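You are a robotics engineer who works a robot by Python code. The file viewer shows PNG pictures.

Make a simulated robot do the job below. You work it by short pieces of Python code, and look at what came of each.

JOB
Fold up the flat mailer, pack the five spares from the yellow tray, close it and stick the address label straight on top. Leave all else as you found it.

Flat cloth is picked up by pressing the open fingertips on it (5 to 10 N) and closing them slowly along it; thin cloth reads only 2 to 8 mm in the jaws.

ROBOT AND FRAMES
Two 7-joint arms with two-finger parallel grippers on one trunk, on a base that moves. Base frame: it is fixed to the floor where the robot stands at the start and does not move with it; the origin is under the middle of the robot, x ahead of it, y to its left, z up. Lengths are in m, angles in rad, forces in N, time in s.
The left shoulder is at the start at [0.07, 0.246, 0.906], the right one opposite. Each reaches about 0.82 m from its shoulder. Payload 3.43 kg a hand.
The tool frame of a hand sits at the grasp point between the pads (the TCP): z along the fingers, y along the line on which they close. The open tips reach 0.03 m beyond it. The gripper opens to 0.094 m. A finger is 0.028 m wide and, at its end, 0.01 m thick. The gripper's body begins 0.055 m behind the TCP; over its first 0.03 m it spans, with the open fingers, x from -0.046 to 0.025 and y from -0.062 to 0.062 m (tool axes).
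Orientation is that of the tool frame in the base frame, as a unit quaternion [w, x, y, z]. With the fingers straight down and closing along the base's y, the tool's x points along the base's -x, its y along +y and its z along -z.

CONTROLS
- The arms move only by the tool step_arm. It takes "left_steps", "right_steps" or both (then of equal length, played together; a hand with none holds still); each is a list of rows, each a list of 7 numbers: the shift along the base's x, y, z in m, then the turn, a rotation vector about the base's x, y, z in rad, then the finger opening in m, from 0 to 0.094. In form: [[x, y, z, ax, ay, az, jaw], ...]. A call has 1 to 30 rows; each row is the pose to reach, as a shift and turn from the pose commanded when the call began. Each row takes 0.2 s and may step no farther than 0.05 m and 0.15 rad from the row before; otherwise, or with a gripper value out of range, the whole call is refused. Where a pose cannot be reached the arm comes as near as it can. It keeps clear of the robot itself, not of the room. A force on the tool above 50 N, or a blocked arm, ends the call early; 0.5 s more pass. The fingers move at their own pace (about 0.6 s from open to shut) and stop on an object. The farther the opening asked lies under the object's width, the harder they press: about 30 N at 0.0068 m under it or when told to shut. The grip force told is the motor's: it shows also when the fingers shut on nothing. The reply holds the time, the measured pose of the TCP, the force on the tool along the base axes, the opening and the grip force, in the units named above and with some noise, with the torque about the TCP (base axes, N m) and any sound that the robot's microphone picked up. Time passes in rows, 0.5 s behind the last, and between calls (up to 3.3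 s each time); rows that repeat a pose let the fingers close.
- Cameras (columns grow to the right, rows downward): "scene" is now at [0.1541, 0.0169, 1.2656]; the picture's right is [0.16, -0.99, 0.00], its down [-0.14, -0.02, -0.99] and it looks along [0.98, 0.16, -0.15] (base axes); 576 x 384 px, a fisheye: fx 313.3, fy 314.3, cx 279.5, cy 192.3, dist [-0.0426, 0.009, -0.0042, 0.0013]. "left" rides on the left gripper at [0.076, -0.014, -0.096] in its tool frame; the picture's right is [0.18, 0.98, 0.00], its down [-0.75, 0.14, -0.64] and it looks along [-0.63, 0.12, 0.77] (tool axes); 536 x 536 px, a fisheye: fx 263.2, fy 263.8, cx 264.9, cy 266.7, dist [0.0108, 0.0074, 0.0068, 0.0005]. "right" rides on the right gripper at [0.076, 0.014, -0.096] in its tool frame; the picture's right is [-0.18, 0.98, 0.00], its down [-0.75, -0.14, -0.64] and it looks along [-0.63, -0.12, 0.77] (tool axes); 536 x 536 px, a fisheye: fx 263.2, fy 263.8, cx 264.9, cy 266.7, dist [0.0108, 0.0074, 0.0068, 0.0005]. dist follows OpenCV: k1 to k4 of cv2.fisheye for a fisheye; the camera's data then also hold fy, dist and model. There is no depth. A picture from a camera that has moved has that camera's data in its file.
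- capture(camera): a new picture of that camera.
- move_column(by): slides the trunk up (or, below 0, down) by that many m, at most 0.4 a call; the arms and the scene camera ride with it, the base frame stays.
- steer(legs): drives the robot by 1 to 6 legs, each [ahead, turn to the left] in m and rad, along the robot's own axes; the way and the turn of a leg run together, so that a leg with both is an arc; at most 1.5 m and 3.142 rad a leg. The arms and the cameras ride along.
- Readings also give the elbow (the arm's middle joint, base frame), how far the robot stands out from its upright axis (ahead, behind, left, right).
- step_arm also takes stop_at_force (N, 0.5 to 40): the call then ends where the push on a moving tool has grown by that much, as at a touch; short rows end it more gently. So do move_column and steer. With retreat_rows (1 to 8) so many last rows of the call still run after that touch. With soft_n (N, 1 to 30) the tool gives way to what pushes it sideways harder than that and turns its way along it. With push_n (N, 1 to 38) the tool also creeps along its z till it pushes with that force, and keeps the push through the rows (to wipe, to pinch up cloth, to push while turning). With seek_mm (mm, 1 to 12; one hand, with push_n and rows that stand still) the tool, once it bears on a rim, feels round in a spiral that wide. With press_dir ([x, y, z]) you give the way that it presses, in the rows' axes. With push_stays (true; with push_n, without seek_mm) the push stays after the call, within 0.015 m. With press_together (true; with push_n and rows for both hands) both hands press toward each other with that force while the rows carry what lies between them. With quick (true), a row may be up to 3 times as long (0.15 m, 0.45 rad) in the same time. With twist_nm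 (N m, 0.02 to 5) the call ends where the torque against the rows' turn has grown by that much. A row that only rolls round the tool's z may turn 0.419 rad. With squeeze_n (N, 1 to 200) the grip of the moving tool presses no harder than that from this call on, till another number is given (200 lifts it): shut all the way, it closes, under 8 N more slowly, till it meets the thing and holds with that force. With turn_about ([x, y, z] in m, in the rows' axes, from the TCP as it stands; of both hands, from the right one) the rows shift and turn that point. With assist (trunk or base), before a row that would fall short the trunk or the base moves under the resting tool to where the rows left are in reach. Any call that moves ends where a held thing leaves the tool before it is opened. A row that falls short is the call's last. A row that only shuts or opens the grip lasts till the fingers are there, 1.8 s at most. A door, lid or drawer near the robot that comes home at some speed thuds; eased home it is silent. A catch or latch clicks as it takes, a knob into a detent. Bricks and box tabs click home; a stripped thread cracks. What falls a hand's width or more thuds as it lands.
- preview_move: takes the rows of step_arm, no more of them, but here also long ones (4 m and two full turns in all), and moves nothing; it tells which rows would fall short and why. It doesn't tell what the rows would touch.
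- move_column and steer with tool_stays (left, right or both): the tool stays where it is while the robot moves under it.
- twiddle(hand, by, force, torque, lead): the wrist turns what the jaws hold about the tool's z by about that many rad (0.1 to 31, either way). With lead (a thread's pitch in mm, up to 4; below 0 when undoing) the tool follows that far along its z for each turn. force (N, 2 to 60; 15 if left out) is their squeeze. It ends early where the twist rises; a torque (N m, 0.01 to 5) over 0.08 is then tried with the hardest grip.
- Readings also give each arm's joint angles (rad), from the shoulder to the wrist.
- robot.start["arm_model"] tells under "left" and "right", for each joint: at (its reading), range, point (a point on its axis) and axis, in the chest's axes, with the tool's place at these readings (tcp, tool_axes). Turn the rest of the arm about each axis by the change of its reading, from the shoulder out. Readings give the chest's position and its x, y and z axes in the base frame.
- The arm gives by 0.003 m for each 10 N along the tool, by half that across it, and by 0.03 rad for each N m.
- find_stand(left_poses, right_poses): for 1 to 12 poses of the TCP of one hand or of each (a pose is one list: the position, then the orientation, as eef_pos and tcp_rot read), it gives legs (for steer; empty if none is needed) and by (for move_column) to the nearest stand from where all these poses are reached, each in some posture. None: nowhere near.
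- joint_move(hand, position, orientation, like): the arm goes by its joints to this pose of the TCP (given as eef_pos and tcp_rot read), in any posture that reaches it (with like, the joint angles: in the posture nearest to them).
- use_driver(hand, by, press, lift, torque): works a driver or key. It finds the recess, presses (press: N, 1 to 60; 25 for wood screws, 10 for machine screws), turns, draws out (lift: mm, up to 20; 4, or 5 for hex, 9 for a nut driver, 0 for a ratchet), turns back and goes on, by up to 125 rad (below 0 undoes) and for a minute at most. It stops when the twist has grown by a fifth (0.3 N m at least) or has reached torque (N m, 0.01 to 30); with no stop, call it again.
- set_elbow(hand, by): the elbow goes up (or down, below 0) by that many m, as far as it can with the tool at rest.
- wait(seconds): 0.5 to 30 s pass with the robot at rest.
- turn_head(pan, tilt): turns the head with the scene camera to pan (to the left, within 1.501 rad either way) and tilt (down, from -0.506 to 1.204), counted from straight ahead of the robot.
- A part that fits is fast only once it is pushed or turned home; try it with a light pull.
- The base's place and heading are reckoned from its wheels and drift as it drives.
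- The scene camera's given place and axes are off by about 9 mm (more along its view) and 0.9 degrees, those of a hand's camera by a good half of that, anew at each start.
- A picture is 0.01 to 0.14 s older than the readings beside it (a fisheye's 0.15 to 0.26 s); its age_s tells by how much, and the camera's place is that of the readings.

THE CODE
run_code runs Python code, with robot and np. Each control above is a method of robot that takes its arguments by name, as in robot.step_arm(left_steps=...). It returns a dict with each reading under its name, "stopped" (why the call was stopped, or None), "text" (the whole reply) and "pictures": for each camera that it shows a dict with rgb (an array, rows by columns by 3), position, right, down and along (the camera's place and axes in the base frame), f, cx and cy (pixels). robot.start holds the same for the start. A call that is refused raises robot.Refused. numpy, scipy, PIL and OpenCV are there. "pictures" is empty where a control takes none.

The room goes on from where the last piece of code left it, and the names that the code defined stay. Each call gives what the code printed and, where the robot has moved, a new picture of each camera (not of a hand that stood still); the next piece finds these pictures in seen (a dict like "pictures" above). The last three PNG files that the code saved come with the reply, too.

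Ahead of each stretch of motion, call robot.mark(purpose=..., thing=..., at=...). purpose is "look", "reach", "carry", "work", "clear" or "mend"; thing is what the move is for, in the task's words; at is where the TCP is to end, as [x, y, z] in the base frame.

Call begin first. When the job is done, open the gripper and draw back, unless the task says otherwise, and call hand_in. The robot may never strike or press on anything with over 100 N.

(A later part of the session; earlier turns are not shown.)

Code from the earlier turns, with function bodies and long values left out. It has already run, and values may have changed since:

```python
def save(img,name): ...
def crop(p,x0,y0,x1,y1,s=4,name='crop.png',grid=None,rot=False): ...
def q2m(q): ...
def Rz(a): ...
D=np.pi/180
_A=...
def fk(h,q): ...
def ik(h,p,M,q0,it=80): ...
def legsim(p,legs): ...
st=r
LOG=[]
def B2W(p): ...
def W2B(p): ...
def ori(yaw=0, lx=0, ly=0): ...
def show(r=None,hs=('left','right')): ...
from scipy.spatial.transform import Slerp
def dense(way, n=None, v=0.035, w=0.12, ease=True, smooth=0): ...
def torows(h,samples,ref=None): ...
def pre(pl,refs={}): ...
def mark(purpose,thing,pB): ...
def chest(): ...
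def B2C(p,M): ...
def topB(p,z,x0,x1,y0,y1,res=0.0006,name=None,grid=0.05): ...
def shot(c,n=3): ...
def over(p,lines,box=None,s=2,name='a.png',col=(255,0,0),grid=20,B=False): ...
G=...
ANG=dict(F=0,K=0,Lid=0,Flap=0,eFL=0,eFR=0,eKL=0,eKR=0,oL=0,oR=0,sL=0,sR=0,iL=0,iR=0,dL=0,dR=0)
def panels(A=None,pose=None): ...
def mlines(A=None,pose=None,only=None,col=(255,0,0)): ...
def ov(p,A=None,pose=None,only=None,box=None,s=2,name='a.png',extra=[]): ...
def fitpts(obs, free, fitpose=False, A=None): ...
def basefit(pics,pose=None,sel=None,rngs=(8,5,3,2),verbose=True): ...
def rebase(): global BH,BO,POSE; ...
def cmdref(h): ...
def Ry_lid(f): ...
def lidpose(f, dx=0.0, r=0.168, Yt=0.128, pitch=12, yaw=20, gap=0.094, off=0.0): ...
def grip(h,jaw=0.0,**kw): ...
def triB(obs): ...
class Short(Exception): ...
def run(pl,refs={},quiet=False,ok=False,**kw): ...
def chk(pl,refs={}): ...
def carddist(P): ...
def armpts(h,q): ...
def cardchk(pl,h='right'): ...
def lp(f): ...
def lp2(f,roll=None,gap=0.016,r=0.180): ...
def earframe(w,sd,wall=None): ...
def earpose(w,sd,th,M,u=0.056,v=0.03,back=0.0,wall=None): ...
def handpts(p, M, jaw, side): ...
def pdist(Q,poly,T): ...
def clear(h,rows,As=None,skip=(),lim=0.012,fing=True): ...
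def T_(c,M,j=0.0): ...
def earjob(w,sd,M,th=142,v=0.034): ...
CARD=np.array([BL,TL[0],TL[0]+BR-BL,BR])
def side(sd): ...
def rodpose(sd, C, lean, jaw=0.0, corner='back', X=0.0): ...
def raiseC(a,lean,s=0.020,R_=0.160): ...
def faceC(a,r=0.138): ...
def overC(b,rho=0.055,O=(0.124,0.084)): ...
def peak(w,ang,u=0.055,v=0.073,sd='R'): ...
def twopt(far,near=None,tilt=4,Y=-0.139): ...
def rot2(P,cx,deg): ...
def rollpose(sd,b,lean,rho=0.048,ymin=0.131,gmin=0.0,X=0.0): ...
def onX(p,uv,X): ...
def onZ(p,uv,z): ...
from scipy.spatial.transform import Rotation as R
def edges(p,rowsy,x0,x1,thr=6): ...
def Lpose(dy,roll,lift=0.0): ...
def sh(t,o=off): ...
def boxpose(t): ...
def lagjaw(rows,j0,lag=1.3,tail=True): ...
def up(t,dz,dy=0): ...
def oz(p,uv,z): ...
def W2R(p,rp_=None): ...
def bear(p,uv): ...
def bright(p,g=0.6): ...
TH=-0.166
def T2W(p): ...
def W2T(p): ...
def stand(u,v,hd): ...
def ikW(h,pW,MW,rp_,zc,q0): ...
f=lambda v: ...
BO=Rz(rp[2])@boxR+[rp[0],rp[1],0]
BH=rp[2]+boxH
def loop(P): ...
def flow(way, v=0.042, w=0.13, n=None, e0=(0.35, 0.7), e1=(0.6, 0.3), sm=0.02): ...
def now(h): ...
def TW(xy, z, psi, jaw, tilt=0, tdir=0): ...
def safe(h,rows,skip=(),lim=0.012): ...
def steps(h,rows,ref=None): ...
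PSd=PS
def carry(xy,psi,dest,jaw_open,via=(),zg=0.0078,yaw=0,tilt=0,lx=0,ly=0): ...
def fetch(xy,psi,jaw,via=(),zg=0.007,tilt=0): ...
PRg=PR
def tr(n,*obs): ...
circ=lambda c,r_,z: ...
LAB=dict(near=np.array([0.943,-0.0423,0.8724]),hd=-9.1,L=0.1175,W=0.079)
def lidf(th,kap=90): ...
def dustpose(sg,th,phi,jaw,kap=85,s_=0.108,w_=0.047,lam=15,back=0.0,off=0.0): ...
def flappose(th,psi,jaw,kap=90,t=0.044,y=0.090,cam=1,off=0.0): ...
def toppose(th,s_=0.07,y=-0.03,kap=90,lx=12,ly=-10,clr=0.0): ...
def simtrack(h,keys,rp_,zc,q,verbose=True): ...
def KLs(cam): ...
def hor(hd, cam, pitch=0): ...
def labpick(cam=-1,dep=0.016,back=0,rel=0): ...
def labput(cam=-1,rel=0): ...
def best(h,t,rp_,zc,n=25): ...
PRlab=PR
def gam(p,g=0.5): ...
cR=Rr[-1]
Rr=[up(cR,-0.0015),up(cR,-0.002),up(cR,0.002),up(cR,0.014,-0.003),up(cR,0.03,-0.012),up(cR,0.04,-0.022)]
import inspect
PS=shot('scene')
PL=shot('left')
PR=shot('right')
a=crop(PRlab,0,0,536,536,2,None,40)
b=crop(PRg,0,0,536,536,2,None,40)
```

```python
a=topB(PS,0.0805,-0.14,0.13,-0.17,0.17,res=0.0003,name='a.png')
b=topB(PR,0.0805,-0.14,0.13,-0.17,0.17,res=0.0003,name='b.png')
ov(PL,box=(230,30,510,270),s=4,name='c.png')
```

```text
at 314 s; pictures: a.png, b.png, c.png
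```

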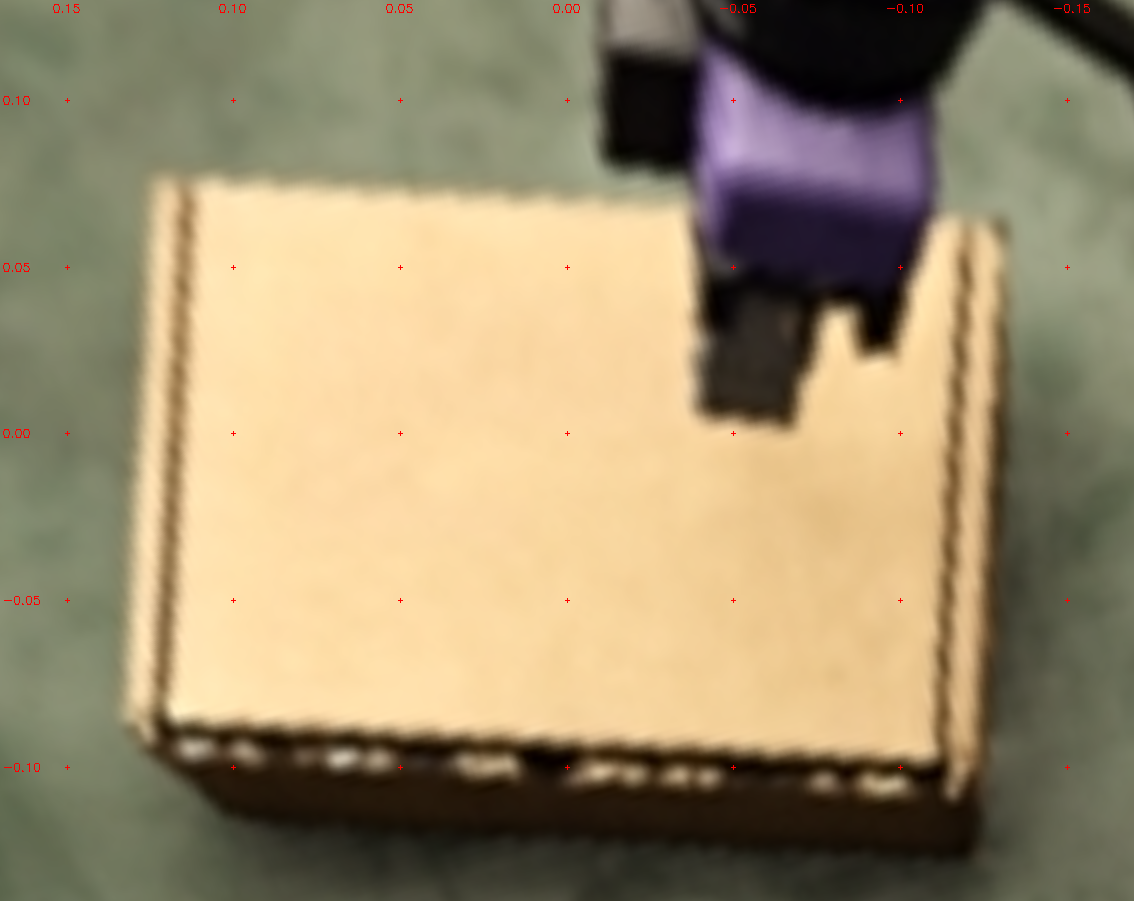

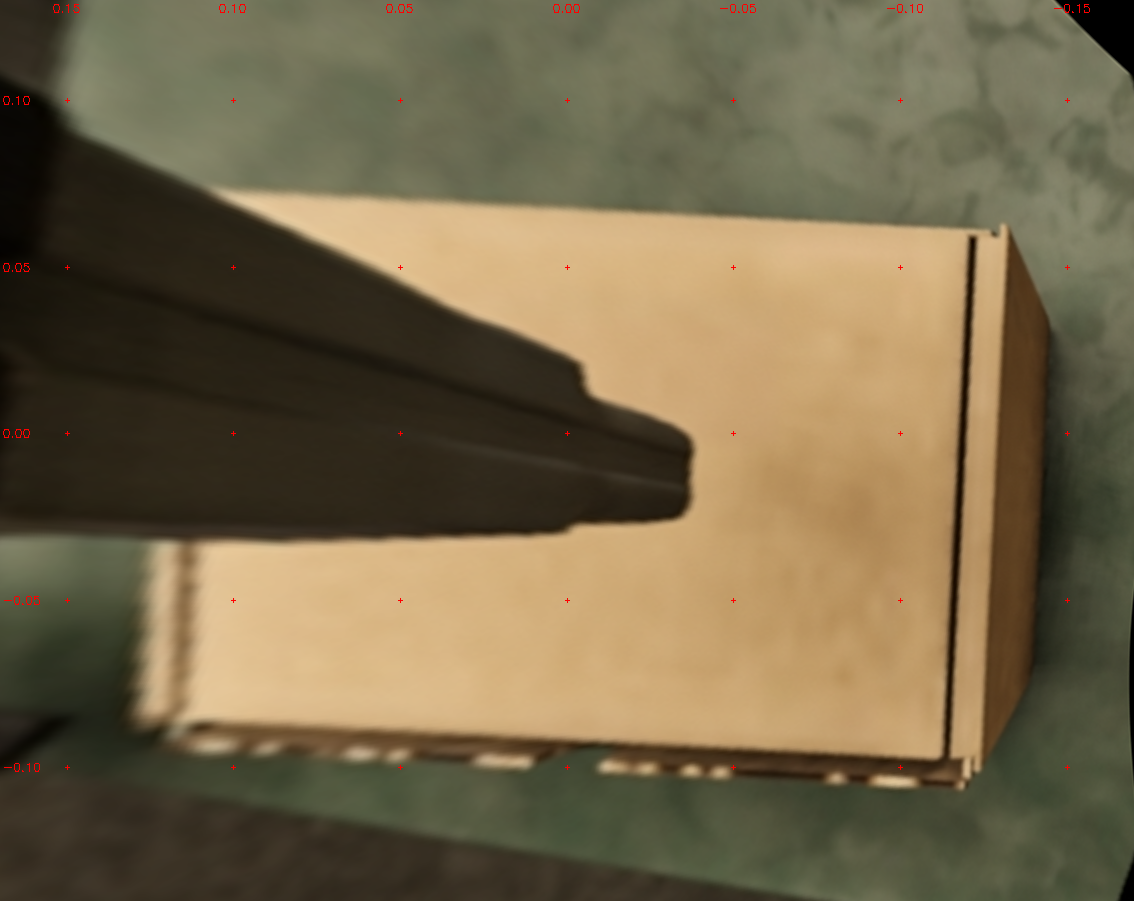

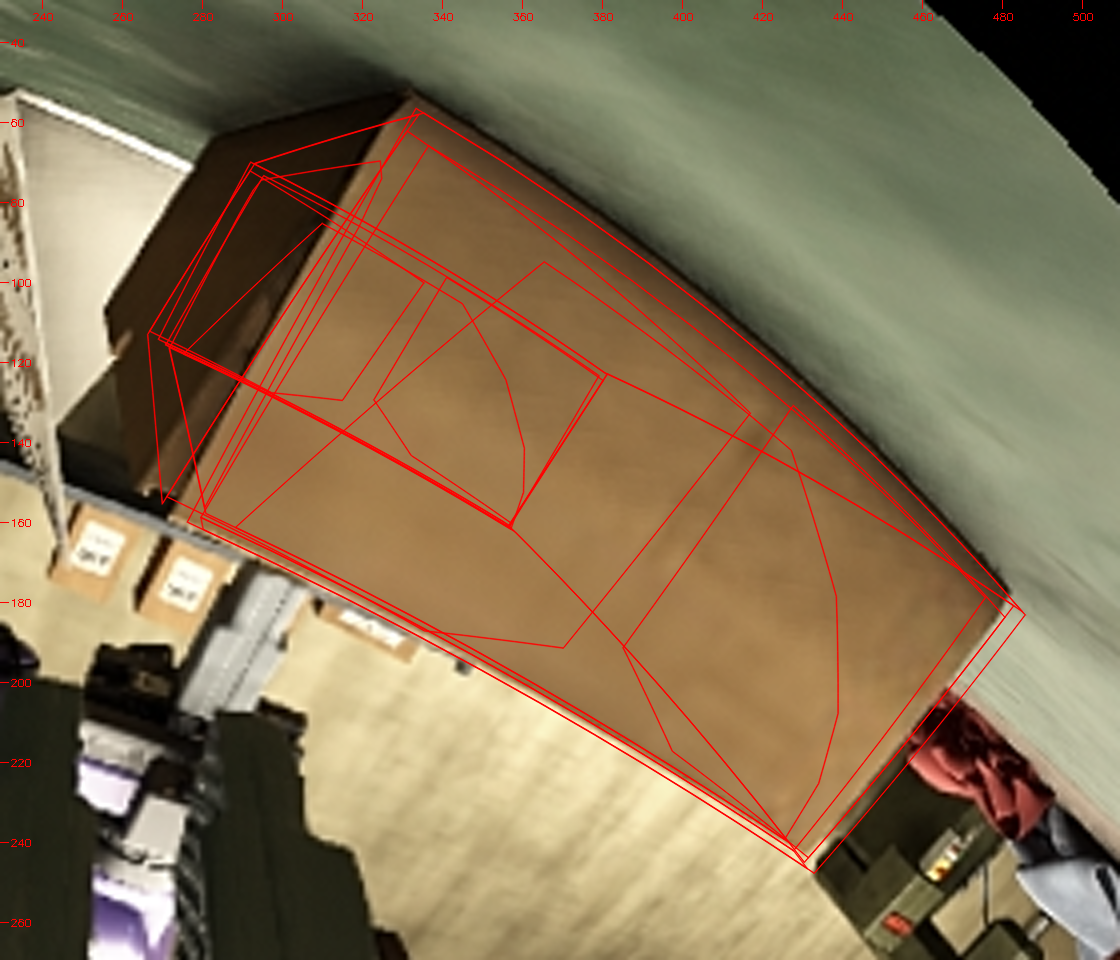

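```python
POSE=np.array([-0.012,0.0,-2.9*D]); rebase(); print(BO,BH/D)
def handlines(h):
    p=np.array(st[h+'_eef_pos']); M=q2m(st[h+'_tcp_rot']); L=[]
    def bx(x0,x1,y0,y1,z0,z1,col):
        C=[p+M@np.array([x,y,z]) for x in (x0,x1) for y in (y0,y1) for z in (z0,z1)]
        for i in range(8):
            for b in (1,2,4):
                if not i&b: L.append((C[i],C[i|b],col))
    bx(-.046,.025,-.062,.062,-.085,-.055,(255,0,0))
    for z in (-.12,-.19):
        c=[p+M@np.array([.05*np.cos(a),.05*np.sin(a),z]) for a in np.linspace(0,2*np.pi,17)]
        L.extend((a,b,(0,255,0)) for a,b in zip(c[:-1],c[1:]))
    return L
over(PS,handlines('right'),box=(250,70,390,200),s=7,name='a.png')
over(PS,handlines('left'),box=(60,140,200,230),s=7,name='b.png')
ov(PS,box=(170,120,350,260),s=6,name='c.png')
print(_A['left']['rng'],_A['right']['rng'])
print(st['stands out'],st['chest position'],st['trunk travel left (down, up)'])
```

```text
[0.7078 0.206  0.8006] -2.376242652626789
[[-1.1519  2.9671]
 [-0.4014  2.5656]
 [-2.5656  2.5656]
 [ 0.0349  2.5133]
 [-2.8623  2.8623]
 [-2.8623  2.8623]
 [-3.002   3.002 ]] [[-1.1519  2.9671]
 [-0.4014  2.5656]
 [-2.5656  2.5656]
 [ 0.0349  2.5133]
 [-2.8623  2.8623]
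 [-2.8623  2.8623]
 [-3.002   3.002 ]]
[0.539, 0.272, 0.559, 0.385] [0.2491, 0.0232, 1.2445] [-0.824, 0.016]
at 314 s; pictures: a.png, b.png, c.png
```

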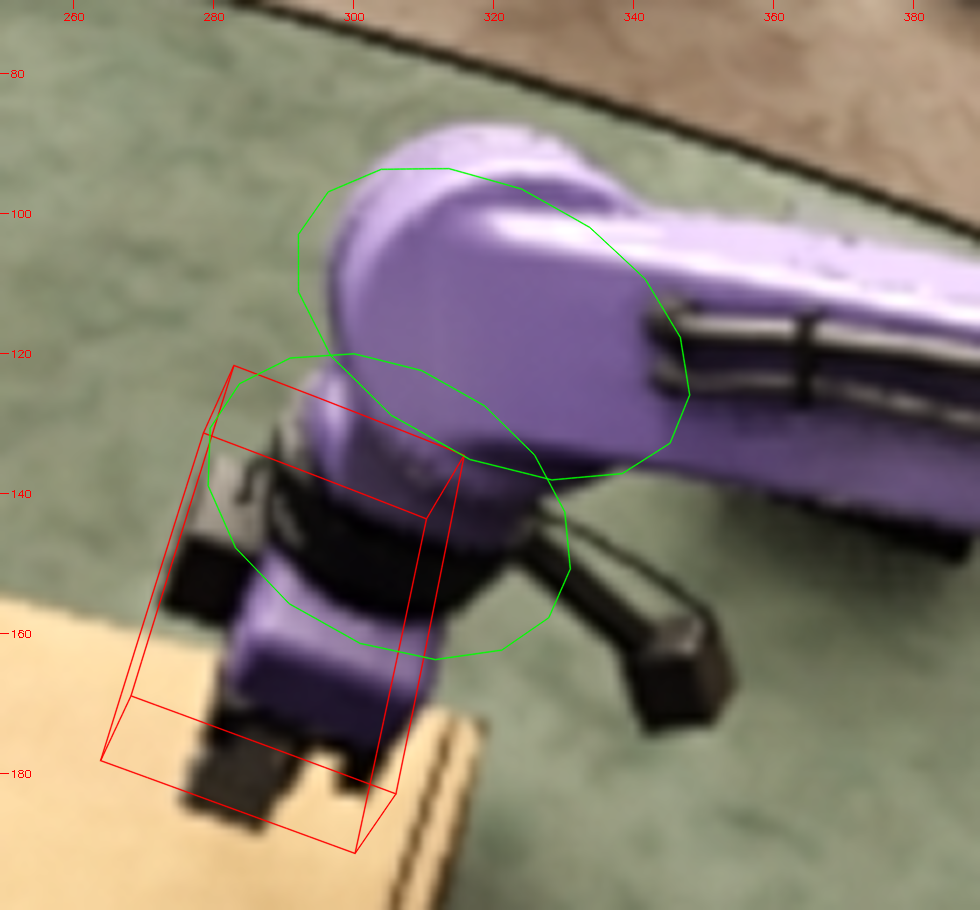

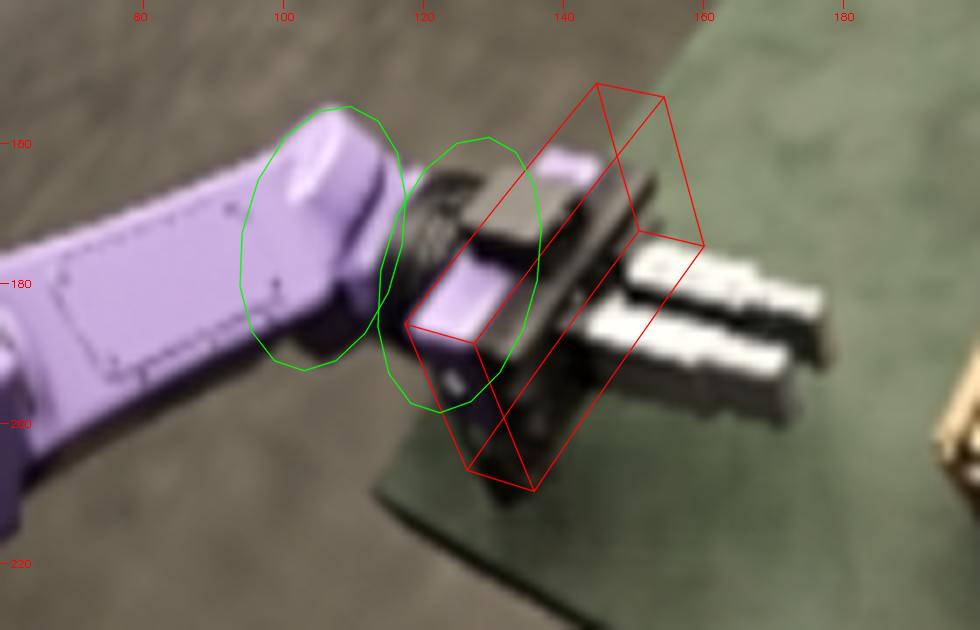

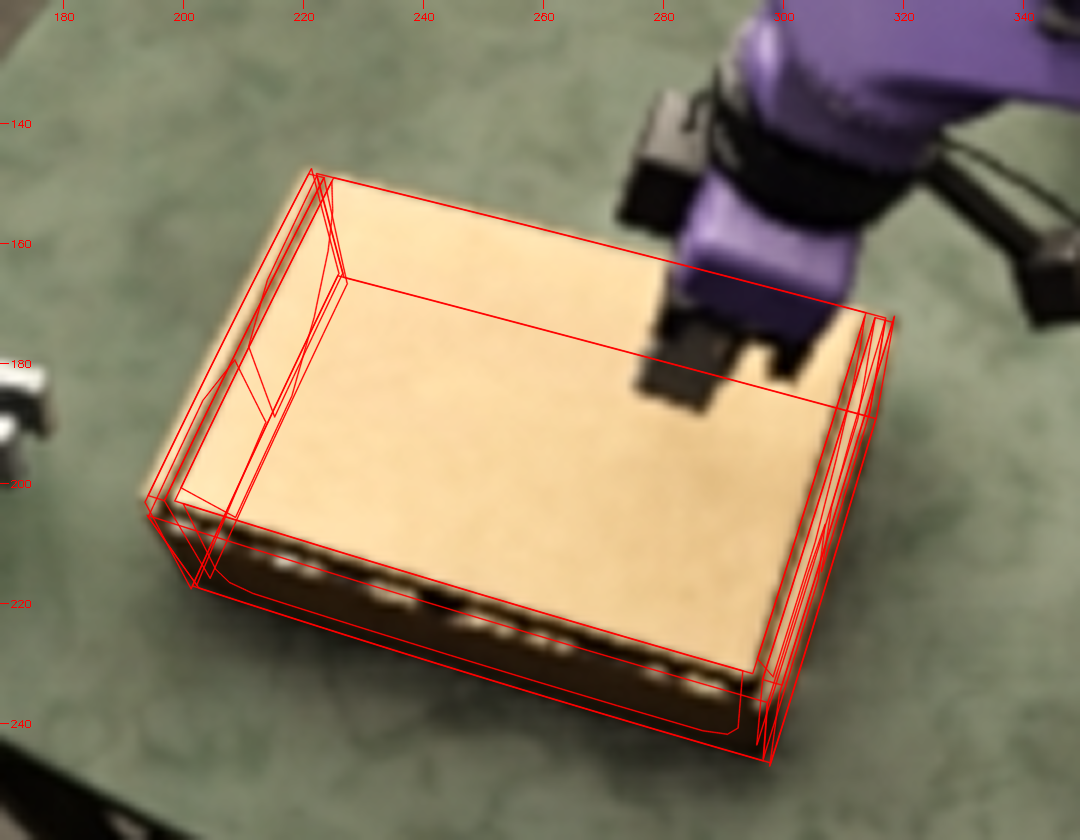

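```python
rp0=np.array(st['robot x, y, heading']); print(rp0)
def postures(h,t,rp_,zc,n=16,seeds=None):
    A=Rz(rp_[2]); c=np.array([rp_[0],rp_[1],zc]); out=[]
    p,M=A.T@(B2W(t[0])-c),A.T@Rz(BH)@t[1]; rs=np.random.RandomState(1); rng=_A[h]['rng']
    for i in range(n):
        q0=np.array([rs.uniform(-.5,1.8),rs.uniform(0,1.4),rs.uniform(-.3,1.8),rs.uniform(.5,2.2),rs.uniform(-2.5,2.5),rs.uniform(-2,2),rs.uniform(-2,2)])
        q,e=ik(h,p,M,q0,60)
        if e<1e-3:
            P,Mq,pts,_=fk(h,q); K=[pts[1],pts[3],pts[5],P]; pp=np.concatenate([np.linspace(a,b,12) for a,b in zip(K[:-1],K[1:])])@A.T+c
            out.append(dict(q=q.round(2),card=round(float(carddist(pp)),3),marg=round(float(np.min(np.minimum(q-rng[:,0],rng[:,1]-q))),2),el=pts[3].round(2),wr=pts[5].round(2),elw=(A@pts[3]+c).round(2)))
    return sorted(out,key=lambda o:-o['marg'])
def pickL(pitch=4,dep=0.016,back=0,dz=0,j=0.02):
    hd=LAB['hd']-BH/D; u=np.array([np.cos(hd*D),np.sin(hd*D),0]); return T_(W2B(LAB['near'])+u*(dep-back)+[0,0,dz],hor(hd,-1,pitch),j)
putL=T_((-0.042,-0.018,0.095),hor(0,-1,10),0.0)
prsR=T_((0.045,-0.018,0.082),ori(0,0,-25),0.0)
for leg,zc in [((0,-0.3),1.2),((0,-0.45),1.2),((0.06,-0.35),1.2),((0.06,-0.5),1.24),((0.12,-0.4),1.24),((0.12,-0.6),1.24),((0,0),1.24)]:
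    rp=legsim(rp0,[leg]); print('leg',leg,zc,rp.round(3))
    for nm,h,t in [('pick','left',pickL()),('put','left',putL),('press','right',prsR)]:
        o=postures(h,t,rp,zc); print('  ',nm,len(o),*(['%s'%x for x in o[:1]]))
```

```text
[0.25   0.0246 0.166 ]
leg (0, -0.3) 1.2 [ 0.25   0.025 -0.134]
   pick 13 {'q': array([ 0.93,  0.19,  1.57,  1.07, -1.02,  1.15,  0.11]), 'card': 0.203, 'marg': 0.59, 'el': array([ 0.3 ,  0.27, -0.17]), 'wr': array([ 0.49,  0.03, -0.31]), 'elw': array([0.59, 0.25, 1.03])}
   put 14 {'q': array([-0.13,  1.12,  2.08,  2.38, -1.58,  1.56, -0.23]), 'card': 0.332, 'marg': 0.13, 'el': array([ 0.07,  0.5 , -0.15]), 'wr': array([ 0.17,  0.2 , -0.27]), 'elw': array([0.38, 0.51, 1.05])}
   press 11 {'q': array([ 1.38, -0.19,  1.44,  1.01, -1.14, -1.18,  1.37]), 'card': 0.095, 'marg': 0.22, 'el': array([ 0.34, -0.16, -0.06]), 'wr': array([ 0.48,  0.13, -0.12]), 'elw': array([ 0.57, -0.18,  1.14])}
leg (0, -0.45) 1.2 [ 0.25   0.025 -0.284]
   pick 13 {'q': array([ 0.91,  0.42,  1.59,  1.28, -1.03,  1.29,  0.05]), 'card': 0.203, 'marg': 0.83, 'el': array([ 0.29,  0.34, -0.17]), 'wr': array([ 0.48,  0.1 , -0.31]), 'elw': array([0.62, 0.27, 1.03])}
   put 15 {'q': array([-0.22,  1.24,  2.07,  2.43, -1.71,  1.8 , -0.2 ]), 'card': 0.332, 'marg': 0.09, 'el': array([ 0.06,  0.51, -0.12]), 'wr': array([ 0.14,  0.22, -0.27]), 'elw': array([0.45, 0.5 , 1.08])}
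   press 0
leg (0.06, -0.35) 1.2 [ 0.31   0.024 -0.184]
   pick 13 {'q': array([ 0.82,  0.35,  1.62,  1.39, -1.12,  1.36, -0.07]), 'card': 0.203, 'marg': 0.75, 'el': array([ 0.28,  0.32, -0.19]), 'wr': array([ 0.43,  0.05, -0.31]), 'elw': array([0.64, 0.29, 1.01])}
   put 10 {'q': array([-0.58,  1.08,  2.28,  2.44, -1.86,  1.6 , -0.21]), 'card': 0.332, 'marg': 0.07, 'el': array([ 0.  ,  0.49, -0.14]), 'wr': array([ 0.1 ,  0.2 , -0.27]), 'elw': array([0.4 , 0.51, 1.06])}
   press 11 {'q': array([ 1.33, -0.14,  1.48,  1.26, -1.31, -1.21,  1.57]), 'card': 0.062, 'marg': 0.26, 'el': array([ 0.34, -0.18, -0.07]), 'wr': array([ 0.42,  0.15, -0.12]), 'elw': array([ 0.62, -0.21,  1.13])}
leg (0.06, -0.5) 1.24 [ 0.309  0.02  -0.334]
   pick 12 {'q': array([ 0.81,  0.5 ,  1.53,  1.42, -1.17,  1.5 ,  0.03]), 'card': 0.203, 'marg': 0.91, 'el': array([ 0.26,  0.36, -0.19]), 'wr': array([ 0.42,  0.11, -0.35]), 'elw': array([0.68, 0.27, 1.05])}
   put 11 {'q': array([-0.71,  1.06,  2.32,  2.31, -2.  ,  1.76, -0.11]), 'card': 0.332, 'marg': 0.2, 'el': array([-0.02,  0.49, -0.13]), 'wr': array([ 0.07,  0.21, -0.31]), 'elw': array([0.45, 0.49, 1.11])}
   press 0
leg (0.12, -0.4) 1.24 [ 0.369  0.021 -0.234]
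   pick 13 {'q': array([ 0.59,  0.41,  1.72,  1.49, -1.35,  1.45, -0.11]), 'card': 0.203, 'marg': 0.81, 'el': array([ 0.23,  0.33, -0.23]), 'wr': array([ 0.37,  0.06, -0.35]), 'elw': array([0.67, 0.29, 1.01])}
   put 11 {'q': array([ 2.2 ,  2.26, -0.71,  2.3 ,  1.88, -1.53, -2.28]), 'card': 0.332, 'marg': 0.22, 'el': array([-0.08,  0.46, -0.14]), 'wr': array([ 0.04,  0.19, -0.31]), 'elw': array([0.4 , 0.48, 1.1 ])}
   press 10 {'q': array([ 1.17, -0.15,  1.47,  1.39, -1.53, -1.23,  1.7 ]), 'card': 0.053, 'marg': 0.25, 'el': array([ 0.33, -0.17, -0.11]), 'wr': array([ 0.35,  0.16, -0.16]), 'elw': array([ 0.65, -0.22,  1.13])}
leg (0.12, -0.6) 1.24 [ 0.367  0.009 -0.434]
   pick 13 {'q': array([ 0.55,  0.68,  1.72,  1.68, -1.37,  1.66, -0.12]), 'card': 0.203, 'marg': 0.83, 'el': array([ 0.2 ,  0.4 , -0.21]), 'wr': array([ 0.35,  0.14, -0.35]), 'elw': array([0.72, 0.29, 1.03])}
   put 11 {'q': array([ 2.02,  2.25, -0.65,  2.28,  1.98, -1.81, -2.03]), 'card': 0.332, 'marg': 0.24, 'el': array([-0.09,  0.46, -0.11]), 'wr': array([-0.01,  0.21, -0.31]), 'elw': array([0.48, 0.47, 1.13])}
   press 0
leg (0, 0) 1.24 [0.25  0.025 0.166]
   pick 0
   put 13 {'q': array([-0.03,  0.77,  2.09,  2.12, -1.43,  1.07, -0.22]), 'card': 0.332, 'marg': 0.4, 'el': array([ 0.08,  0.43, -0.23]), 'wr': array([ 0.22,  0.14, -0.31]), 'elw': array([0.26, 0.46, 1.01])}
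   press 12 {'q': array([ 1.17,  0.29,  1.64,  1.4 , -1.49, -1.22,  1.63]), 'card': 0.057, 'marg': 0.69, 'el': array([ 0.33, -0.3 , -0.11]), 'wr': array([ 0.5 , -0.01, -0.16]), 'elw': array([ 0.63, -0.22,  1.13])}
at 314 s; pictures: none, as the robot has not moved
```

```python
def boxdist(PW):
    P=(np.atleast_2d(PW)-BO)@Rz(BH); lo=np.array([-.09,-.127,0]); hi=np.array([.083,.127,.083])
    return np.linalg.norm(np.maximum(0,np.maximum(lo-P,P-hi)),axis=1).min()
def HW(xyz,hd,pitch=0,j=0.02,cam=1):   # level hand, tip at world xyz, world heading hd
    return T_(W2B(xyz),hor(hd-BH/D,cam,pitch),j)
def ride(t,a,b):   # pose t (box frame) after the base went from a to b
    Z=Rz(b[2]-a[2]); p=Z@(B2W(t[0])-[a[0],a[1],0])+[b[0],b[1],0]; return (W2B(p),Z@t[1],t[2])
def simrows(h,rows,rp_,zc,q,name='',every=99):
    A=Rz(rp_[2]); c=np.array([rp_[0],rp_[1],zc]); PP=[]; worst=[9,9,9,9,0]
    for i,(p,M,j) in enumerate(rows):
        q,e=ik(h,A.T@(B2W(p)-c),A.T@Rz(BH)@M,q,200)
        P,Mq,pts,_=fk(h,q); K=[pts[1],pts[3],pts[5]]; pp=np.concatenate([np.linspace(a,b,14) for a,b in zip(K[:-1],K[1:])])@A.T+c
        hp=handpts(p,M,j,h)[0]@Rz(BH).T+BO
        v=[carddist(pp),boxdist(pp),carddist(hp),boxdist(hp)]
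        worst=[min(a,b) for a,b in zip(worst[:4],v)]+[max(worst[4],e)]; PP.append((pp,hp))
        if i%every==every-1: print('    ',i,q.round(2),np.round(v,3))
    print(name,h,len(rows),'q',q.round(2),'arm-card %.3f arm-box %.3f hand-card %.3f hand-box %.3f ikerr %.4f'%tuple(worst),'elb',pp[13].round(2))
    return q,PP
def between(A,B): return min(np.linalg.norm(np.vstack(a)[:,None]-np.vstack(b)[None],axis=2).min() for a,b in zip(A,B))
LEG=(0.04,-0.33); rpP=legsim(rp0,[LEG]); print(rpP)
uL=np.array([np.cos(LAB['hd']*D),np.sin(LAB['hd']*D),0]); nL=np.array([-uL[1],uL[0],0])
REL=6; OFF=-0.008; PIT=4
def pk(back=0,dz=0,j=0.024,dep=0.016): 
    hd=(LAB['hd']+REL)*D; return HW(LAB['near']+uL*dep+nL*OFF-back*np.array([np.cos(hd),np.sin(hd),0])+[0,0,dz],LAB['hd']+REL,PIT,j)
stageL=HW((0.89,0.06,1.03),LAB['hd']+REL-6,PIT+6,0.024)
waitR=TW((0.80,-0.21),0.28,90-20,0.0,20,45)
L1=ride(stageL,rpP,rp0); R1=ride(waitR,rpP,rp0)
print(B2W(L1[0]),B2W(R1[0]),R1[1].round(2))
l0=now('left'); r0=now('right')
def mix(a,b,s,p=None): return (a[0]+(b[0]-a[0])*s if p is None else np.array(p),Slerp([0,1],R.from_matrix([a[1],b[1]]))(s).as_matrix(),a[2]+(b[2]-a[2])*s)
rowsL=flow([l0,mix(l0,L1,0.45,l0[0]+[0.01,0.0,0.10]),L1]); n=len(rowsL)
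rowsR=flow([r0,mix(r0,R1,0.3,r0[0]+[0.02,-0.03,0.07]),R1],n=12); rowsR=rowsR+[rowsR[-1]]*(n-12)
zc=1.2445
qL,PLs=simrows('left',rowsL,rp0,zc,np.array(st['left_joint angles']),'rise',4)
qR,PRs=simrows('right',rowsR,rp0,zc,np.array(st['right_joint angles']),'rise',4)
print('between',between(PLs,PRs),steps('left',rowsL),steps('right',rowsR))
for s in (0.33,0.66,1):
    rp=legsim(rp0,[(LEG[0]*s,LEG[1]*s)]); simrows('left',[ride(L1,rp0,rp)],rp,zc,qL,'turn'); _,PRt=simrows('right',[ride(R1,rp0,rp)],rp,zc,qR,'turn')
rowsA=flow([stageL,pk(0.05,0.06),pk(0.04,0.0)])
qA,PA=simrows('left',rowsA,rpP,zc,qL,'approach',2); print('between',between(PA,PRt*len(PA)))
qP,_=simrows('left',[pk()],rpP,zc,qA,'pinch')
```

```text
[ 0.2898  0.0246 -0.164 ]
[0.7772 0.2475 1.0352] [ 0.8042 -0.0413  1.1088] [[ 0.04 -0.99  0.14]
 [-0.95  0.    0.31]
 [-0.31 -0.14 -0.94]]
     3 [ 1.24  1.26  1.21  1.41  0.37 -1.48 -1.75] [0.608 0.274 0.518 0.058]
     7 [ 1.4   1.59  1.26  1.88 -0.14 -0.84 -1.9 ] [0.608 0.296 0.519 0.091]
     11 [ 1.31  1.57  1.38  2.21 -1.87 -0.19 -0.73] [0.608 0.261 0.473 0.095]
     15 [ 0.19  0.95  2.56  2.26 -2.85 -0.97 -0.12] [0.475 0.224 0.392 0.101]
     19 [ 1.69  0.66  0.89  2.09 -2.78 -1.68  1.06] [0.375 0.186 0.326 0.1  ]
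rise left 20 q [ 1.69  0.66  0.89  2.09 -2.78 -1.68  1.06] arm-card 0.375 arm-box 0.186 hand-card 0.326 hand-box 0.045 ikerr 0.1199 elb [0.49 0.48 1.25]
     3 [ 1.62  0.49  1.4   1.7  -1.08 -1.34  0.14] [0.168 0.32  0.141 0.104]
     7 [ 1.71  0.74  1.43  1.81 -1.05 -1.41  0.05] [0.198 0.387 0.103 0.166]
     11 [ 1.76  0.9   1.47  1.82 -1.01 -1.47 -0.05] [0.215 0.44  0.125 0.221]
     15 [ 1.76  0.9   1.47  1.82 -1.01 -1.47 -0.05] [0.215 0.44  0.125 0.221]
     19 [ 1.76  0.9   1.47  1.82 -1.01 -1.47 -0.05] [0.215 0.44  0.125 0.221]
rise right 20 q [ 1.76  0.9   1.47  1.82 -1.01 -1.47 -0.05] arm-card 0.130 arm-box 0.257 hand-card 0.103 hand-box 0.042 ikerr 0.0001 elb [ 0.59 -0.38  1.28]
between 0.2088644599549376 (np.float64(0.02133221877332413), 0.1233571277637316) (np.float64(0.02679817573597502), 0.027175191744242336)
turn left 1 q [ 1.69  0.66  0.89  2.09 -2.78 -1.68  1.06] arm-card 0.336 arm-box 0.185 hand-card 0.287 hand-box 0.100 ikerr 0.0000 elb [0.55 0.45 1.25]
turn right 1 q [ 1.76  0.9   1.47  1.82 -1.01 -1.47 -0.05] arm-card 0.216 arm-box 0.465 hand-card 0.105 hand-box 0.252 ikerr 0.0001 elb [ 0.56 -0.41  1.28]
turn left 1 q [ 1.69  0.66  0.89  2.09 -2.78 -1.68  1.06] arm-card 0.296 arm-box 0.185 hand-card 0.245 hand-box 0.100 ikerr 0.0000 elb [0.61 0.41 1.25]
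turn right 1 q [ 1.76  0.9   1.47  1.82 -1.01 -1.47 -0.05] arm-card 0.217 arm-box 0.494 hand-card 0.099 hand-box 0.290 ikerr 0.0001 elb [ 0.52 -0.44  1.28]
turn left 1 q [ 1.69  0.66  0.89  2.09 -2.78 -1.68  1.06] arm-card 0.252 arm-box 0.185 hand-card 0.201 hand-box 0.101 ikerr 0.0000 elb [0.67 0.37 1.25]
turn right 1 q [ 1.76  0.9   1.47  1.82 -1.01 -1.47 -0.05] arm-card 0.218 arm-box 0.528 hand-card 0.099 hand-box 0.336 ikerr 0.0001 elb [ 0.48 -0.47  1.28]
     1 [ 1.58  0.54  0.93  1.96 -2.76 -1.76  1.12] [0.219 0.156 0.169 0.076]
     3 [ 1.39  0.3   0.99  1.67 -2.74 -1.85  1.18] [0.161 0.127 0.108 0.056]
     5 [ 1.24  0.1   0.96  1.33 -2.79 -1.8   1.24] [0.143 0.104 0.091 0.019]
     7 [ 1.18  0.04  0.92  1.19 -2.82 -1.73  1.27] [0.155 0.085 0.104 0.019]
approach left 8 q [ 1.18  0.04  0.92  1.19 -2.82 -1.73  1.27] arm-card 0.140 arm-box 0.085 hand-card 0.087 hand-box 0.019 ikerr 0.0000 elb [0.66 0.2  1.12]
between 0.13568678814679805
pinch left 1 q [ 1.19 -0.02  0.88  1.01 -2.84 -1.56  1.24] arm-card 0.181 arm-box 0.088 hand-card 0.133 hand-box 0.028 ikerr 0.0001 elb [0.65 0.19 1.12]
at 314 s; pictures: none, as the robot has not moved
```

```python
REL=3; OFF=0.0; PIT=4
def pk(back=0,dz=0,j=0.024,dep=0.016):
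    hd=(LAB['hd']+REL)*D; return HW(LAB['near']+uL*dep+nL*OFF-back*np.array([np.cos(hd),np.sin(hd),0])+[0,0,dz],LAB['hd']+REL,PIT,j,cam=-1)
for LEG in [(0.04,-0.33),(0.02,-0.36),(0.0,-0.4)]:
    rpP=legsim(rp0,[LEG]); print('stand',rpP)
    for t,nm in [(pk(),'pinch'),(pk(0.04),'pre')]:
        o=[x for x in postures('left',t,rpP,zc,40) if x['q'][5]>0]; o.sort(key=lambda x:x['elw'][2])
        for x in o[::max(1,len(o)//4)]: simrows('left',[t],rpP,zc,x['q'],nm)
r=robot.preview_move(left_steps=[[0,0,0.1,0,0,0,0.02]]); print(r.keys(),r['text'])
print([ (round(l['clock'],1),np.round(l['left_joint angles'],2).tolist()) for l in LOG[-60::6]])
```

```text
stand [ 0.2898  0.0246 -0.164 ]
pinch left 1 q [ 0.3  -0.1   2.55  1.08 -1.81  0.74  0.03] arm-card 0.191 arm-box 0.044 hand-card 0.144 hand-box 0.048 ikerr 0.0000 elb [0.5  0.19 0.98]
pinch left 1 q [ 0.93  0.17  1.39  1.08 -1.03  1.39  0.14] arm-card 0.194 arm-box 0.060 hand-card 0.144 hand-box 0.048 ikerr 0.0000 elb [0.63 0.24 1.07]
pinch left 1 q [ 1.11  0.11  1.07  1.08 -0.81  1.49  0.26] arm-card 0.194 arm-box 0.069 hand-card 0.144 hand-box 0.048 ikerr 0.0000 elb [0.65 0.22 1.1 ]
pinch left 1 q [ 1.39 -0.19  0.44  1.08 -0.27  1.54  0.61] arm-card 0.193 arm-box 0.087 hand-card 0.144 hand-box 0.048 ikerr 0.0000 elb [0.66 0.15 1.17]
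pinch left 1 q [ 1.45 -0.39  0.13  1.08  0.04  1.46  0.82] arm-card 0.184 arm-box 0.094 hand-card 0.144 hand-box 0.048 ikerr 0.0000 elb [0.64 0.1  1.18]
pre left 1 q [ 0.16 -0.08  2.56  1.25 -1.82  0.75 -0.05] arm-card 0.171 arm-box 0.037 hand-card 0.120 hand-box 0.045 ikerr 0.0000 elb [0.46 0.21 0.96]
pre left 1 q [ 0.88  0.24  1.41  1.25 -1.12  1.51  0.04] arm-card 0.171 arm-box 0.054 hand-card 0.120 hand-box 0.045 ikerr 0.0000 elb [0.62 0.26 1.06]
pre left 1 q [ 1.11  0.16  1.05  1.25 -0.89  1.65  0.17] arm-card 0.171 arm-box 0.066 hand-card 0.120 hand-box 0.045 ikerr 0.0000 elb [0.65 0.24 1.1 ]
pre left 1 q [ 1.44 -0.22  0.4   1.25 -0.29  1.7   0.59] arm-card 0.171 arm-box 0.088 hand-card 0.120 hand-box 0.045 ikerr 0.0000 elb [0.66 0.14 1.18]
pre left 1 q [ 1.5  -0.39  0.19  1.25 -0.04  1.63  0.77] arm-card 0.169 arm-box 0.092 hand-card 0.120 hand-box 0.045 ikerr 0.0000 elb [0.64 0.1  1.2 ]
stand [ 0.2699  0.0243 -0.194 ]
pinch left 1 q [ 0.36 -0.07  2.55  1.03 -1.78  0.75  0.05] arm-card 0.191 arm-box 0.046 hand-card 0.144 hand-box 0.048 ikerr 0.0000 elb [0.5  0.19 0.98]
pinch left 1 q [ 0.97  0.18  1.35  1.03 -0.98  1.36  0.2 ] arm-card 0.194 arm-box 0.063 hand-card 0.144 hand-box 0.048 ikerr 0.0000 elb [0.62 0.23 1.07]
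pinch left 1 q [ 1.12  0.13  1.07  1.03 -0.79  1.44  0.3 ] arm-card 0.194 arm-box 0.071 hand-card 0.144 hand-box 0.048 ikerr 0.0000 elb [0.64 0.21 1.1 ]
pinch left 1 q [ 1.37 -0.15  0.45  1.03 -0.27  1.49  0.63] arm-card 0.192 arm-box 0.087 hand-card 0.144 hand-box 0.048 ikerr 0.0000 elb [0.64 0.15 1.16]
pinch left 1 q [ 1.44 -0.38  0.06  1.03  0.11  1.4   0.87] arm-card 0.181 arm-box 0.094 hand-card 0.144 hand-box 0.048 ikerr 0.0000 elb [0.62 0.09 1.18]
pre left 1 q [ 0.21 -0.05  2.56  1.21 -1.77  0.77 -0.04] arm-card 0.171 arm-box 0.038 hand-card 0.120 hand-box 0.045 ikerr 0.0000 elb [0.46 0.21 0.97]
pre left 1 q [ 0.92  0.26  1.37  1.21 -1.06  1.5   0.09] arm-card 0.171 arm-box 0.057 hand-card 0.120 hand-box 0.045 ikerr 0.0000 elb [0.62 0.25 1.07]
pre left 1 q [ 1.12  0.19  1.05  1.21 -0.86  1.61  0.21] arm-card 0.171 arm-box 0.067 hand-card 0.120 hand-box 0.045 ikerr 0.0000 elb [0.64 0.23 1.11]
pre left 1 q [ 1.44 -0.17  0.41  1.21 -0.28  1.65  0.61] arm-card 0.171 arm-box 0.088 hand-card 0.120 hand-box 0.045 ikerr 0.0000 elb [0.65 0.14 1.18]
pre left 1 q [ 1.5  -0.39  0.13  1.21  0.02  1.57  0.83] arm-card 0.168 arm-box 0.093 hand-card 0.120 hand-box 0.045 ikerr 0.0000 elb [0.62 0.09 1.2 ]
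stand [ 0.25    0.0246 -0.234 ]
pinch left 1 q [ 0.41 -0.03  2.55  0.99 -1.74  0.76  0.07] arm-card 0.191 arm-box 0.048 hand-card 0.144 hand-box 0.048 ikerr 0.0000 elb [0.5  0.19 0.99]
pinch left 1 q [ 1.    0.2   1.32  0.99 -0.93  1.34  0.24] arm-card 0.194 arm-box 0.066 hand-card 0.144 hand-box 0.048 ikerr 0.0000 elb [0.61 0.22 1.08]
pinch left 1 q [ 1.12  0.15  1.07  0.99 -0.76  1.4   0.33] arm-card 0.194 arm-box 0.072 hand-card 0.144 hand-box 0.048 ikerr 0.0000 elb [0.63 0.21 1.11]
pinch left 1 q [ 1.37 -0.11  0.44  0.99 -0.25  1.44  0.65] arm-card 0.190 arm-box 0.088 hand-card 0.144 hand-box 0.048 ikerr 0.0000 elb [0.63 0.14 1.16]
pinch left 1 q [ 1.43 -0.38 -0.03  0.99  0.19  1.33  0.94] arm-card 0.176 arm-box 0.095 hand-card 0.144 hand-box 0.048 ikerr 0.0000 elb [0.61 0.08 1.18]
pre left 1 q [ 0.26 -0.    2.55  1.19 -1.72  0.79 -0.03] arm-card 0.171 arm-box 0.039 hand-card 0.120 hand-box 0.045 ikerr 0.0000 elb [0.47 0.21 0.97]
pre left 1 q [ 0.98  0.28  1.31  1.19 -1.    1.49  0.14] arm-card 0.171 arm-box 0.060 hand-card 0.120 hand-box 0.045 ikerr 0.0000 elb [0.61 0.25 1.08]
pre left 1 q [ 1.13  0.22  1.05  1.19 -0.83  1.57  0.24] arm-card 0.171 arm-box 0.069 hand-card 0.120 hand-box 0.045 ikerr 0.0000 elb [0.63 0.23 1.11]
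pre left 1 q [ 1.43 -0.12  0.41  1.19 -0.28  1.62  0.63] arm-card 0.171 arm-box 0.088 hand-card 0.120 hand-box 0.045 ikerr 0.0000 elb [0.64 0.14 1.18]
pre left 1 q [ 1.5  -0.38  0.06  1.19  0.1   1.51  0.9 ] arm-card 0.165 arm-box 0.093 hand-card 0.120 hand-box 0.045 ikerr 0.0000 elb [0.61 0.08 1.2 ]
dict_keys(['stopped', 'text', 'every row is in reach', 'pictures']) every row is in reach
[(139.9, [1.22, 1.46, 0.96, 1.55, 0.03, -1.17, -0.51]), (154.0, [1.36, 1.59, 1.31, 2.37, -1.21, -1.01, 0.94]), (165.1, [1.34, 1.12, 1.2, 2.3, -1.64, -1.38, 1.68]), (173.4, [1.35, 1.08, 1.17, 2.27, -1.65, -1.44, 1.74]), (187.8, [1.48, 1.58, 1.16, 2.33, -1.46, -1.32, 1.15]), (203.5, [1.54, 1.51, 1.18, 2.39, -1.44, -1.53, 1.4]), (239.3, [1.73, 1.85, 1.35, 2.3, -1.01, -1.83, 0.56]), (262.2, [1.72, 1.85, 1.37, 2.3, -1.0, -1.84, 0.57]), (279.6, [1.75, 1.85, 1.32, 2.3, -1.02, -1.83, 0.56]), (300.8, [1.48, 1.16, 0.94, 1.43, 0.71, -1.8, 0.44])]
at 314 s; pictures: scene
```

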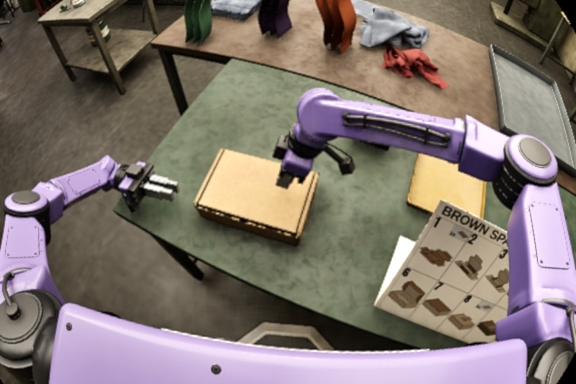

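```python
REL=8; OFF=0.0; PIT=3
LEG=(0.03,-0.35); rpP=legsim(rp0,[LEG]); print(rpP)
def q2pose(h,q,rp_,zc):
    A=Rz(rp_[2]); c=np.array([rp_[0],rp_[1],zc]); P,M,_,_=fk(h,q); return (W2B(A@P+c),Rz(-BH)@A@M,0.02)
qpin,_=simrows('left',[pk()],rpP,zc,np.array([1.22,0.03,0.8,1.05,-0.6,1.5,0.4]),'pinch')
qpre,_=simrows('left',[pk(0.04)],rpP,zc,qpin,'pre')
stageL=HW((0.895,-0.015,0.99),LAB['hd']+REL,PIT+5,0.024,cam=-1)
qst,_=simrows('left',dense([pk(0.04),stageL]),rpP,zc,qpre,'stage')
qn=np.array(st['left_joint angles'])
for s in np.linspace(0,1,11):
    q=qn+(qst-qn)*s; t=q2pose('left',q,rp0,zc); t2=ride(t,rp0,rpP); hp=handpts(*t,'left')[0]
    print('%.1f'%s,q.round(2),'tcp now',B2W(t[0]).round(3),'turned',B2W(t2[0]).round(3),'z',t[1][:,2].round(2),'x',t[1][:,0].round(2),'lowest %.3f'%hp[:,2].min())
```

```text
[ 0.2798  0.0243 -0.184 ]
pinch left 1 q [ 1.21 -0.03  0.83  0.97 -0.57  1.58  0.35] arm-card 0.183 arm-box 0.088 hand-card 0.136 hand-box 0.067 ikerr 0.0000 elb [0.65 0.18 1.12]
pre left 1 q [ 1.25 -0.01  0.78  1.15 -0.61  1.77  0.29] arm-card 0.155 arm-box 0.090 hand-card 0.106 hand-box 0.067 ikerr 0.0001 elb [0.65 0.18 1.13]
stage left 5 q [ 1.63  0.22  0.84  1.75 -0.51  1.92  0.1 ] arm-card 0.143 arm-box 0.098 hand-card 0.089 hand-box 0.055 ikerr 0.0000 elb [0.68 0.24 1.24]
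0.0 [ 1.03  0.92  1.26  0.9   0.82 -2.14 -1.37] tcp now [0.636 0.41  0.905] turned [0.775 0.254 0.905] z [ 0.05 -1.    0.  ] x [-0.25 -0.01 -0.97] lowest 0.006
0.1 [ 1.09  0.85  1.22  0.99  0.68 -1.73 -1.22] tcp now [0.693 0.355 0.893] turned [0.809 0.183 0.893] z [ 0.17 -0.98 -0.08] x [-0.55 -0.03 -0.83] lowest 0.013
0.2 [ 1.15  0.78  1.18  1.07  0.55 -1.33 -1.08] tcp now [0.739 0.304 0.876] turned [0.835 0.119 0.876] z [ 0.28 -0.94 -0.21] x [-0.76 -0.08 -0.64] lowest 0.025
0.3 [ 1.21  0.71  1.14  1.15  0.42 -0.92 -0.93] tcp now [0.776 0.262 0.858] turned [0.855 0.067 0.858] z [ 0.38 -0.85 -0.37] x [-0.87 -0.18 -0.46] lowest 0.016
0.4 [ 1.27  0.64  1.09  1.24  0.29 -0.52 -0.78] tcp now [0.805 0.231 0.845] turned [0.872 0.028 0.845] z [ 0.48 -0.71 -0.51] x [-0.88 -0.34 -0.34] lowest 0.008
0.5 [ 1.33  0.57  1.05  1.32  0.15 -0.11 -0.63] tcp now [0.829 0.21  0.842] turned [0.887 0.    0.842] z [ 0.59 -0.54 -0.61] x [-0.8  -0.52 -0.31] lowest 0.005
0.6 [ 1.39  0.5   1.01  1.41  0.02  0.29 -0.49] tcp now [0.846 0.198 0.854] turned [ 0.899 -0.017  0.854] z [ 0.7  -0.34 -0.63] x [-0.63 -0.7  -0.33] lowest 0.016
0.7 [ 1.45  0.43  0.97  1.49 -0.11  0.7  -0.34] tcp now [0.856 0.191 0.88 ] turned [ 0.906 -0.027  0.88 ] z [ 0.81 -0.13 -0.57] x [-0.4  -0.84 -0.37] lowest 0.042
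0.8 [ 1.51  0.36  0.93  1.58 -0.24  1.1  -0.19] tcp now [0.855 0.188 0.916] turned [ 0.904 -0.03   0.916] z [ 0.89  0.05 -0.45] x [-0.12 -0.93 -0.35] lowest 0.080
0.9 [ 1.57  0.29  0.89  1.66 -0.38  1.51 -0.04] tcp now [0.84  0.187 0.957] turned [ 0.89  -0.026  0.957] z [ 0.93  0.22 -0.29] x [ 0.15 -0.96 -0.23] lowest 0.109
1.0 [ 1.63  0.22  0.84  1.75 -0.51  1.92  0.1 ] tcp now [0.813 0.189 0.994] turned [ 0.865 -0.014  0.994] z [ 0.92  0.36 -0.14] x [ 0.36 -0.93  0.  ] lowest 0.140
at 314 s; pictures: none, as the robot has not moved
```

```python
REL=10; OFF=-0.004; PIT=3
def pk(back=0,dz=0,j=0.024,dep=0.016):
    hd=(LAB['hd']+REL)*D; return HW(LAB['near']+uL*dep+nL*OFF-back*np.array([np.cos(hd),np.sin(hd),0])+[0,0,dz],LAB['hd']+REL,PIT,j,cam=1)
def HR(xyz,hd,pitch,roll,j=0.024): return T_(W2B(xyz),hor(hd-BH/D,1,pitch)@Rz(roll*D),j)
l0=now('left'); Mh=hor(-87.1,1,0); print('roll now',R.from_matrix(Mh.T@l0[1]).as_rotvec()/D, B2W(l0[0]+l0[1][:,2]*.03))
LEG=(0.03,-0.35); rpP=legsim(rp0,[LEG])
stageL=HR((0.90,0.085,1.0),LAB['hd']+REL-12,0,0)
L1=ride(stageL,rpP,rp0); print(B2W(L1[0]+L1[1][:,2]*.03))
wl=[l0,HR((0.66,0.375,0.95),-72,-8,-55),HR((0.73,0.345,0.99),-35,-12,-25),L1]
rowsL=flow(wl); n=len(rowsL)
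qL,PLs=simrows('left',rowsL,rp0,zc,np.array(st['left_joint angles']),'rise',3)
rowsA=flow([stageL,HW((0.915,-0.03,0.965),LAB['hd']+REL,PIT,0.024),pk(0.035,0.03),pk(0.03,0.0)])
qA,PA=simrows('left',rowsA,rpP,zc,qL,'approach',2)
qP,_=simrows('left',[pk()],rpP,zc,qA,'pinch')
pre({'left':rowsL[1::2]+[ride(t,rpP,rp0) for t in rowsA+[pk()]]})
clear('left',rowsL)
```

```text
roll now [  -0.1767    0.0043 -104.5419] [0.6358 0.3793 0.9043]
[0.8118 0.2942 1.    ]
     2 [ 1.03  1.01  1.29  1.03  0.76 -1.98 -1.69] [0.608 0.26  0.517 0.043]
     5 [ 0.99  1.09  1.36  1.16  0.76 -1.83 -2.1 ] [0.608 0.257 0.515 0.047]
     8 [ 0.94  1.17  1.42  1.31  0.79 -1.63 -2.55] [0.608 0.243 0.507 0.053]
     11 [ 0.49  1.24  1.98  1.54  0.66 -1.22 -2.99] [0.608 0.212 0.494 0.063]
     14 [ 0.13  1.06  2.56  1.59  0.26 -0.95 -2.99] [0.608 0.188 0.481 0.046]
     17 [ 0.06  1.08  2.46  1.92 -2.07  0.51 -1.71] [0.546 0.128 0.444 0.04 ]
     20 [ 0.13  0.86  2.43  2.   -1.21  0.67 -2.99] [0.464 0.119 0.408 0.046]
     23 [ 1.5   0.74  0.89  1.95 -1.02  1.67 -2.99] [0.409 0.119 0.357 0.054]
rise left 24 q [ 1.5   0.74  0.89  1.95 -1.02  1.67 -2.99] arm-card 0.409 arm-box 0.118 hand-card 0.357 hand-box 0.040 ikerr 0.0688 elb [0.47 0.49 1.21]
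     1 [ 1.56  0.5   0.81  1.85 -0.88  1.83 -2.99] [0.236 0.109 0.184 0.046]
     3 [ 1.53  0.16  0.8   1.58 -0.61  1.93 -2.99] [0.151 0.133 0.098 0.057]
     5 [ 1.32  0.01  0.83  1.23 -0.59  1.82 -2.93] [0.141 0.116 0.092 0.026]
     7 [ 1.21 -0.04  0.82  1.06 -0.59  1.74 -2.87] [0.154 0.097 0.107 0.028]
approach left 8 q [ 1.21 -0.04  0.82  1.06 -0.59  1.74 -2.87] arm-card 0.136 arm-box 0.097 hand-card 0.085 hand-box 0.026 ikerr 0.0001 elb [0.65 0.17 1.12]
pinch left 1 q [ 1.18 -0.05  0.86  0.92 -0.56  1.6  -2.83] arm-card 0.175 arm-box 0.095 hand-card 0.132 hand-box 0.030 ikerr 0.0000 elb [0.64 0.17 1.12]
left hand would fall short: row 7, 8, 9, 10, 11, 12, 13, 14, 15, 16, 17, 18, 19, 20, 21 (row 7: joint 3, 7 at its end (1 is at the shoulder); short by 0.009 m and 0.122 rad; the last pose is in reach with the trunk moved by -0.35 m; with assist the robot looks for a place from which the rows are in reach)
row 0 ['body-table 0.006']
row 1 ['body-table 0.009']
at 314 s; pictures: scene
```

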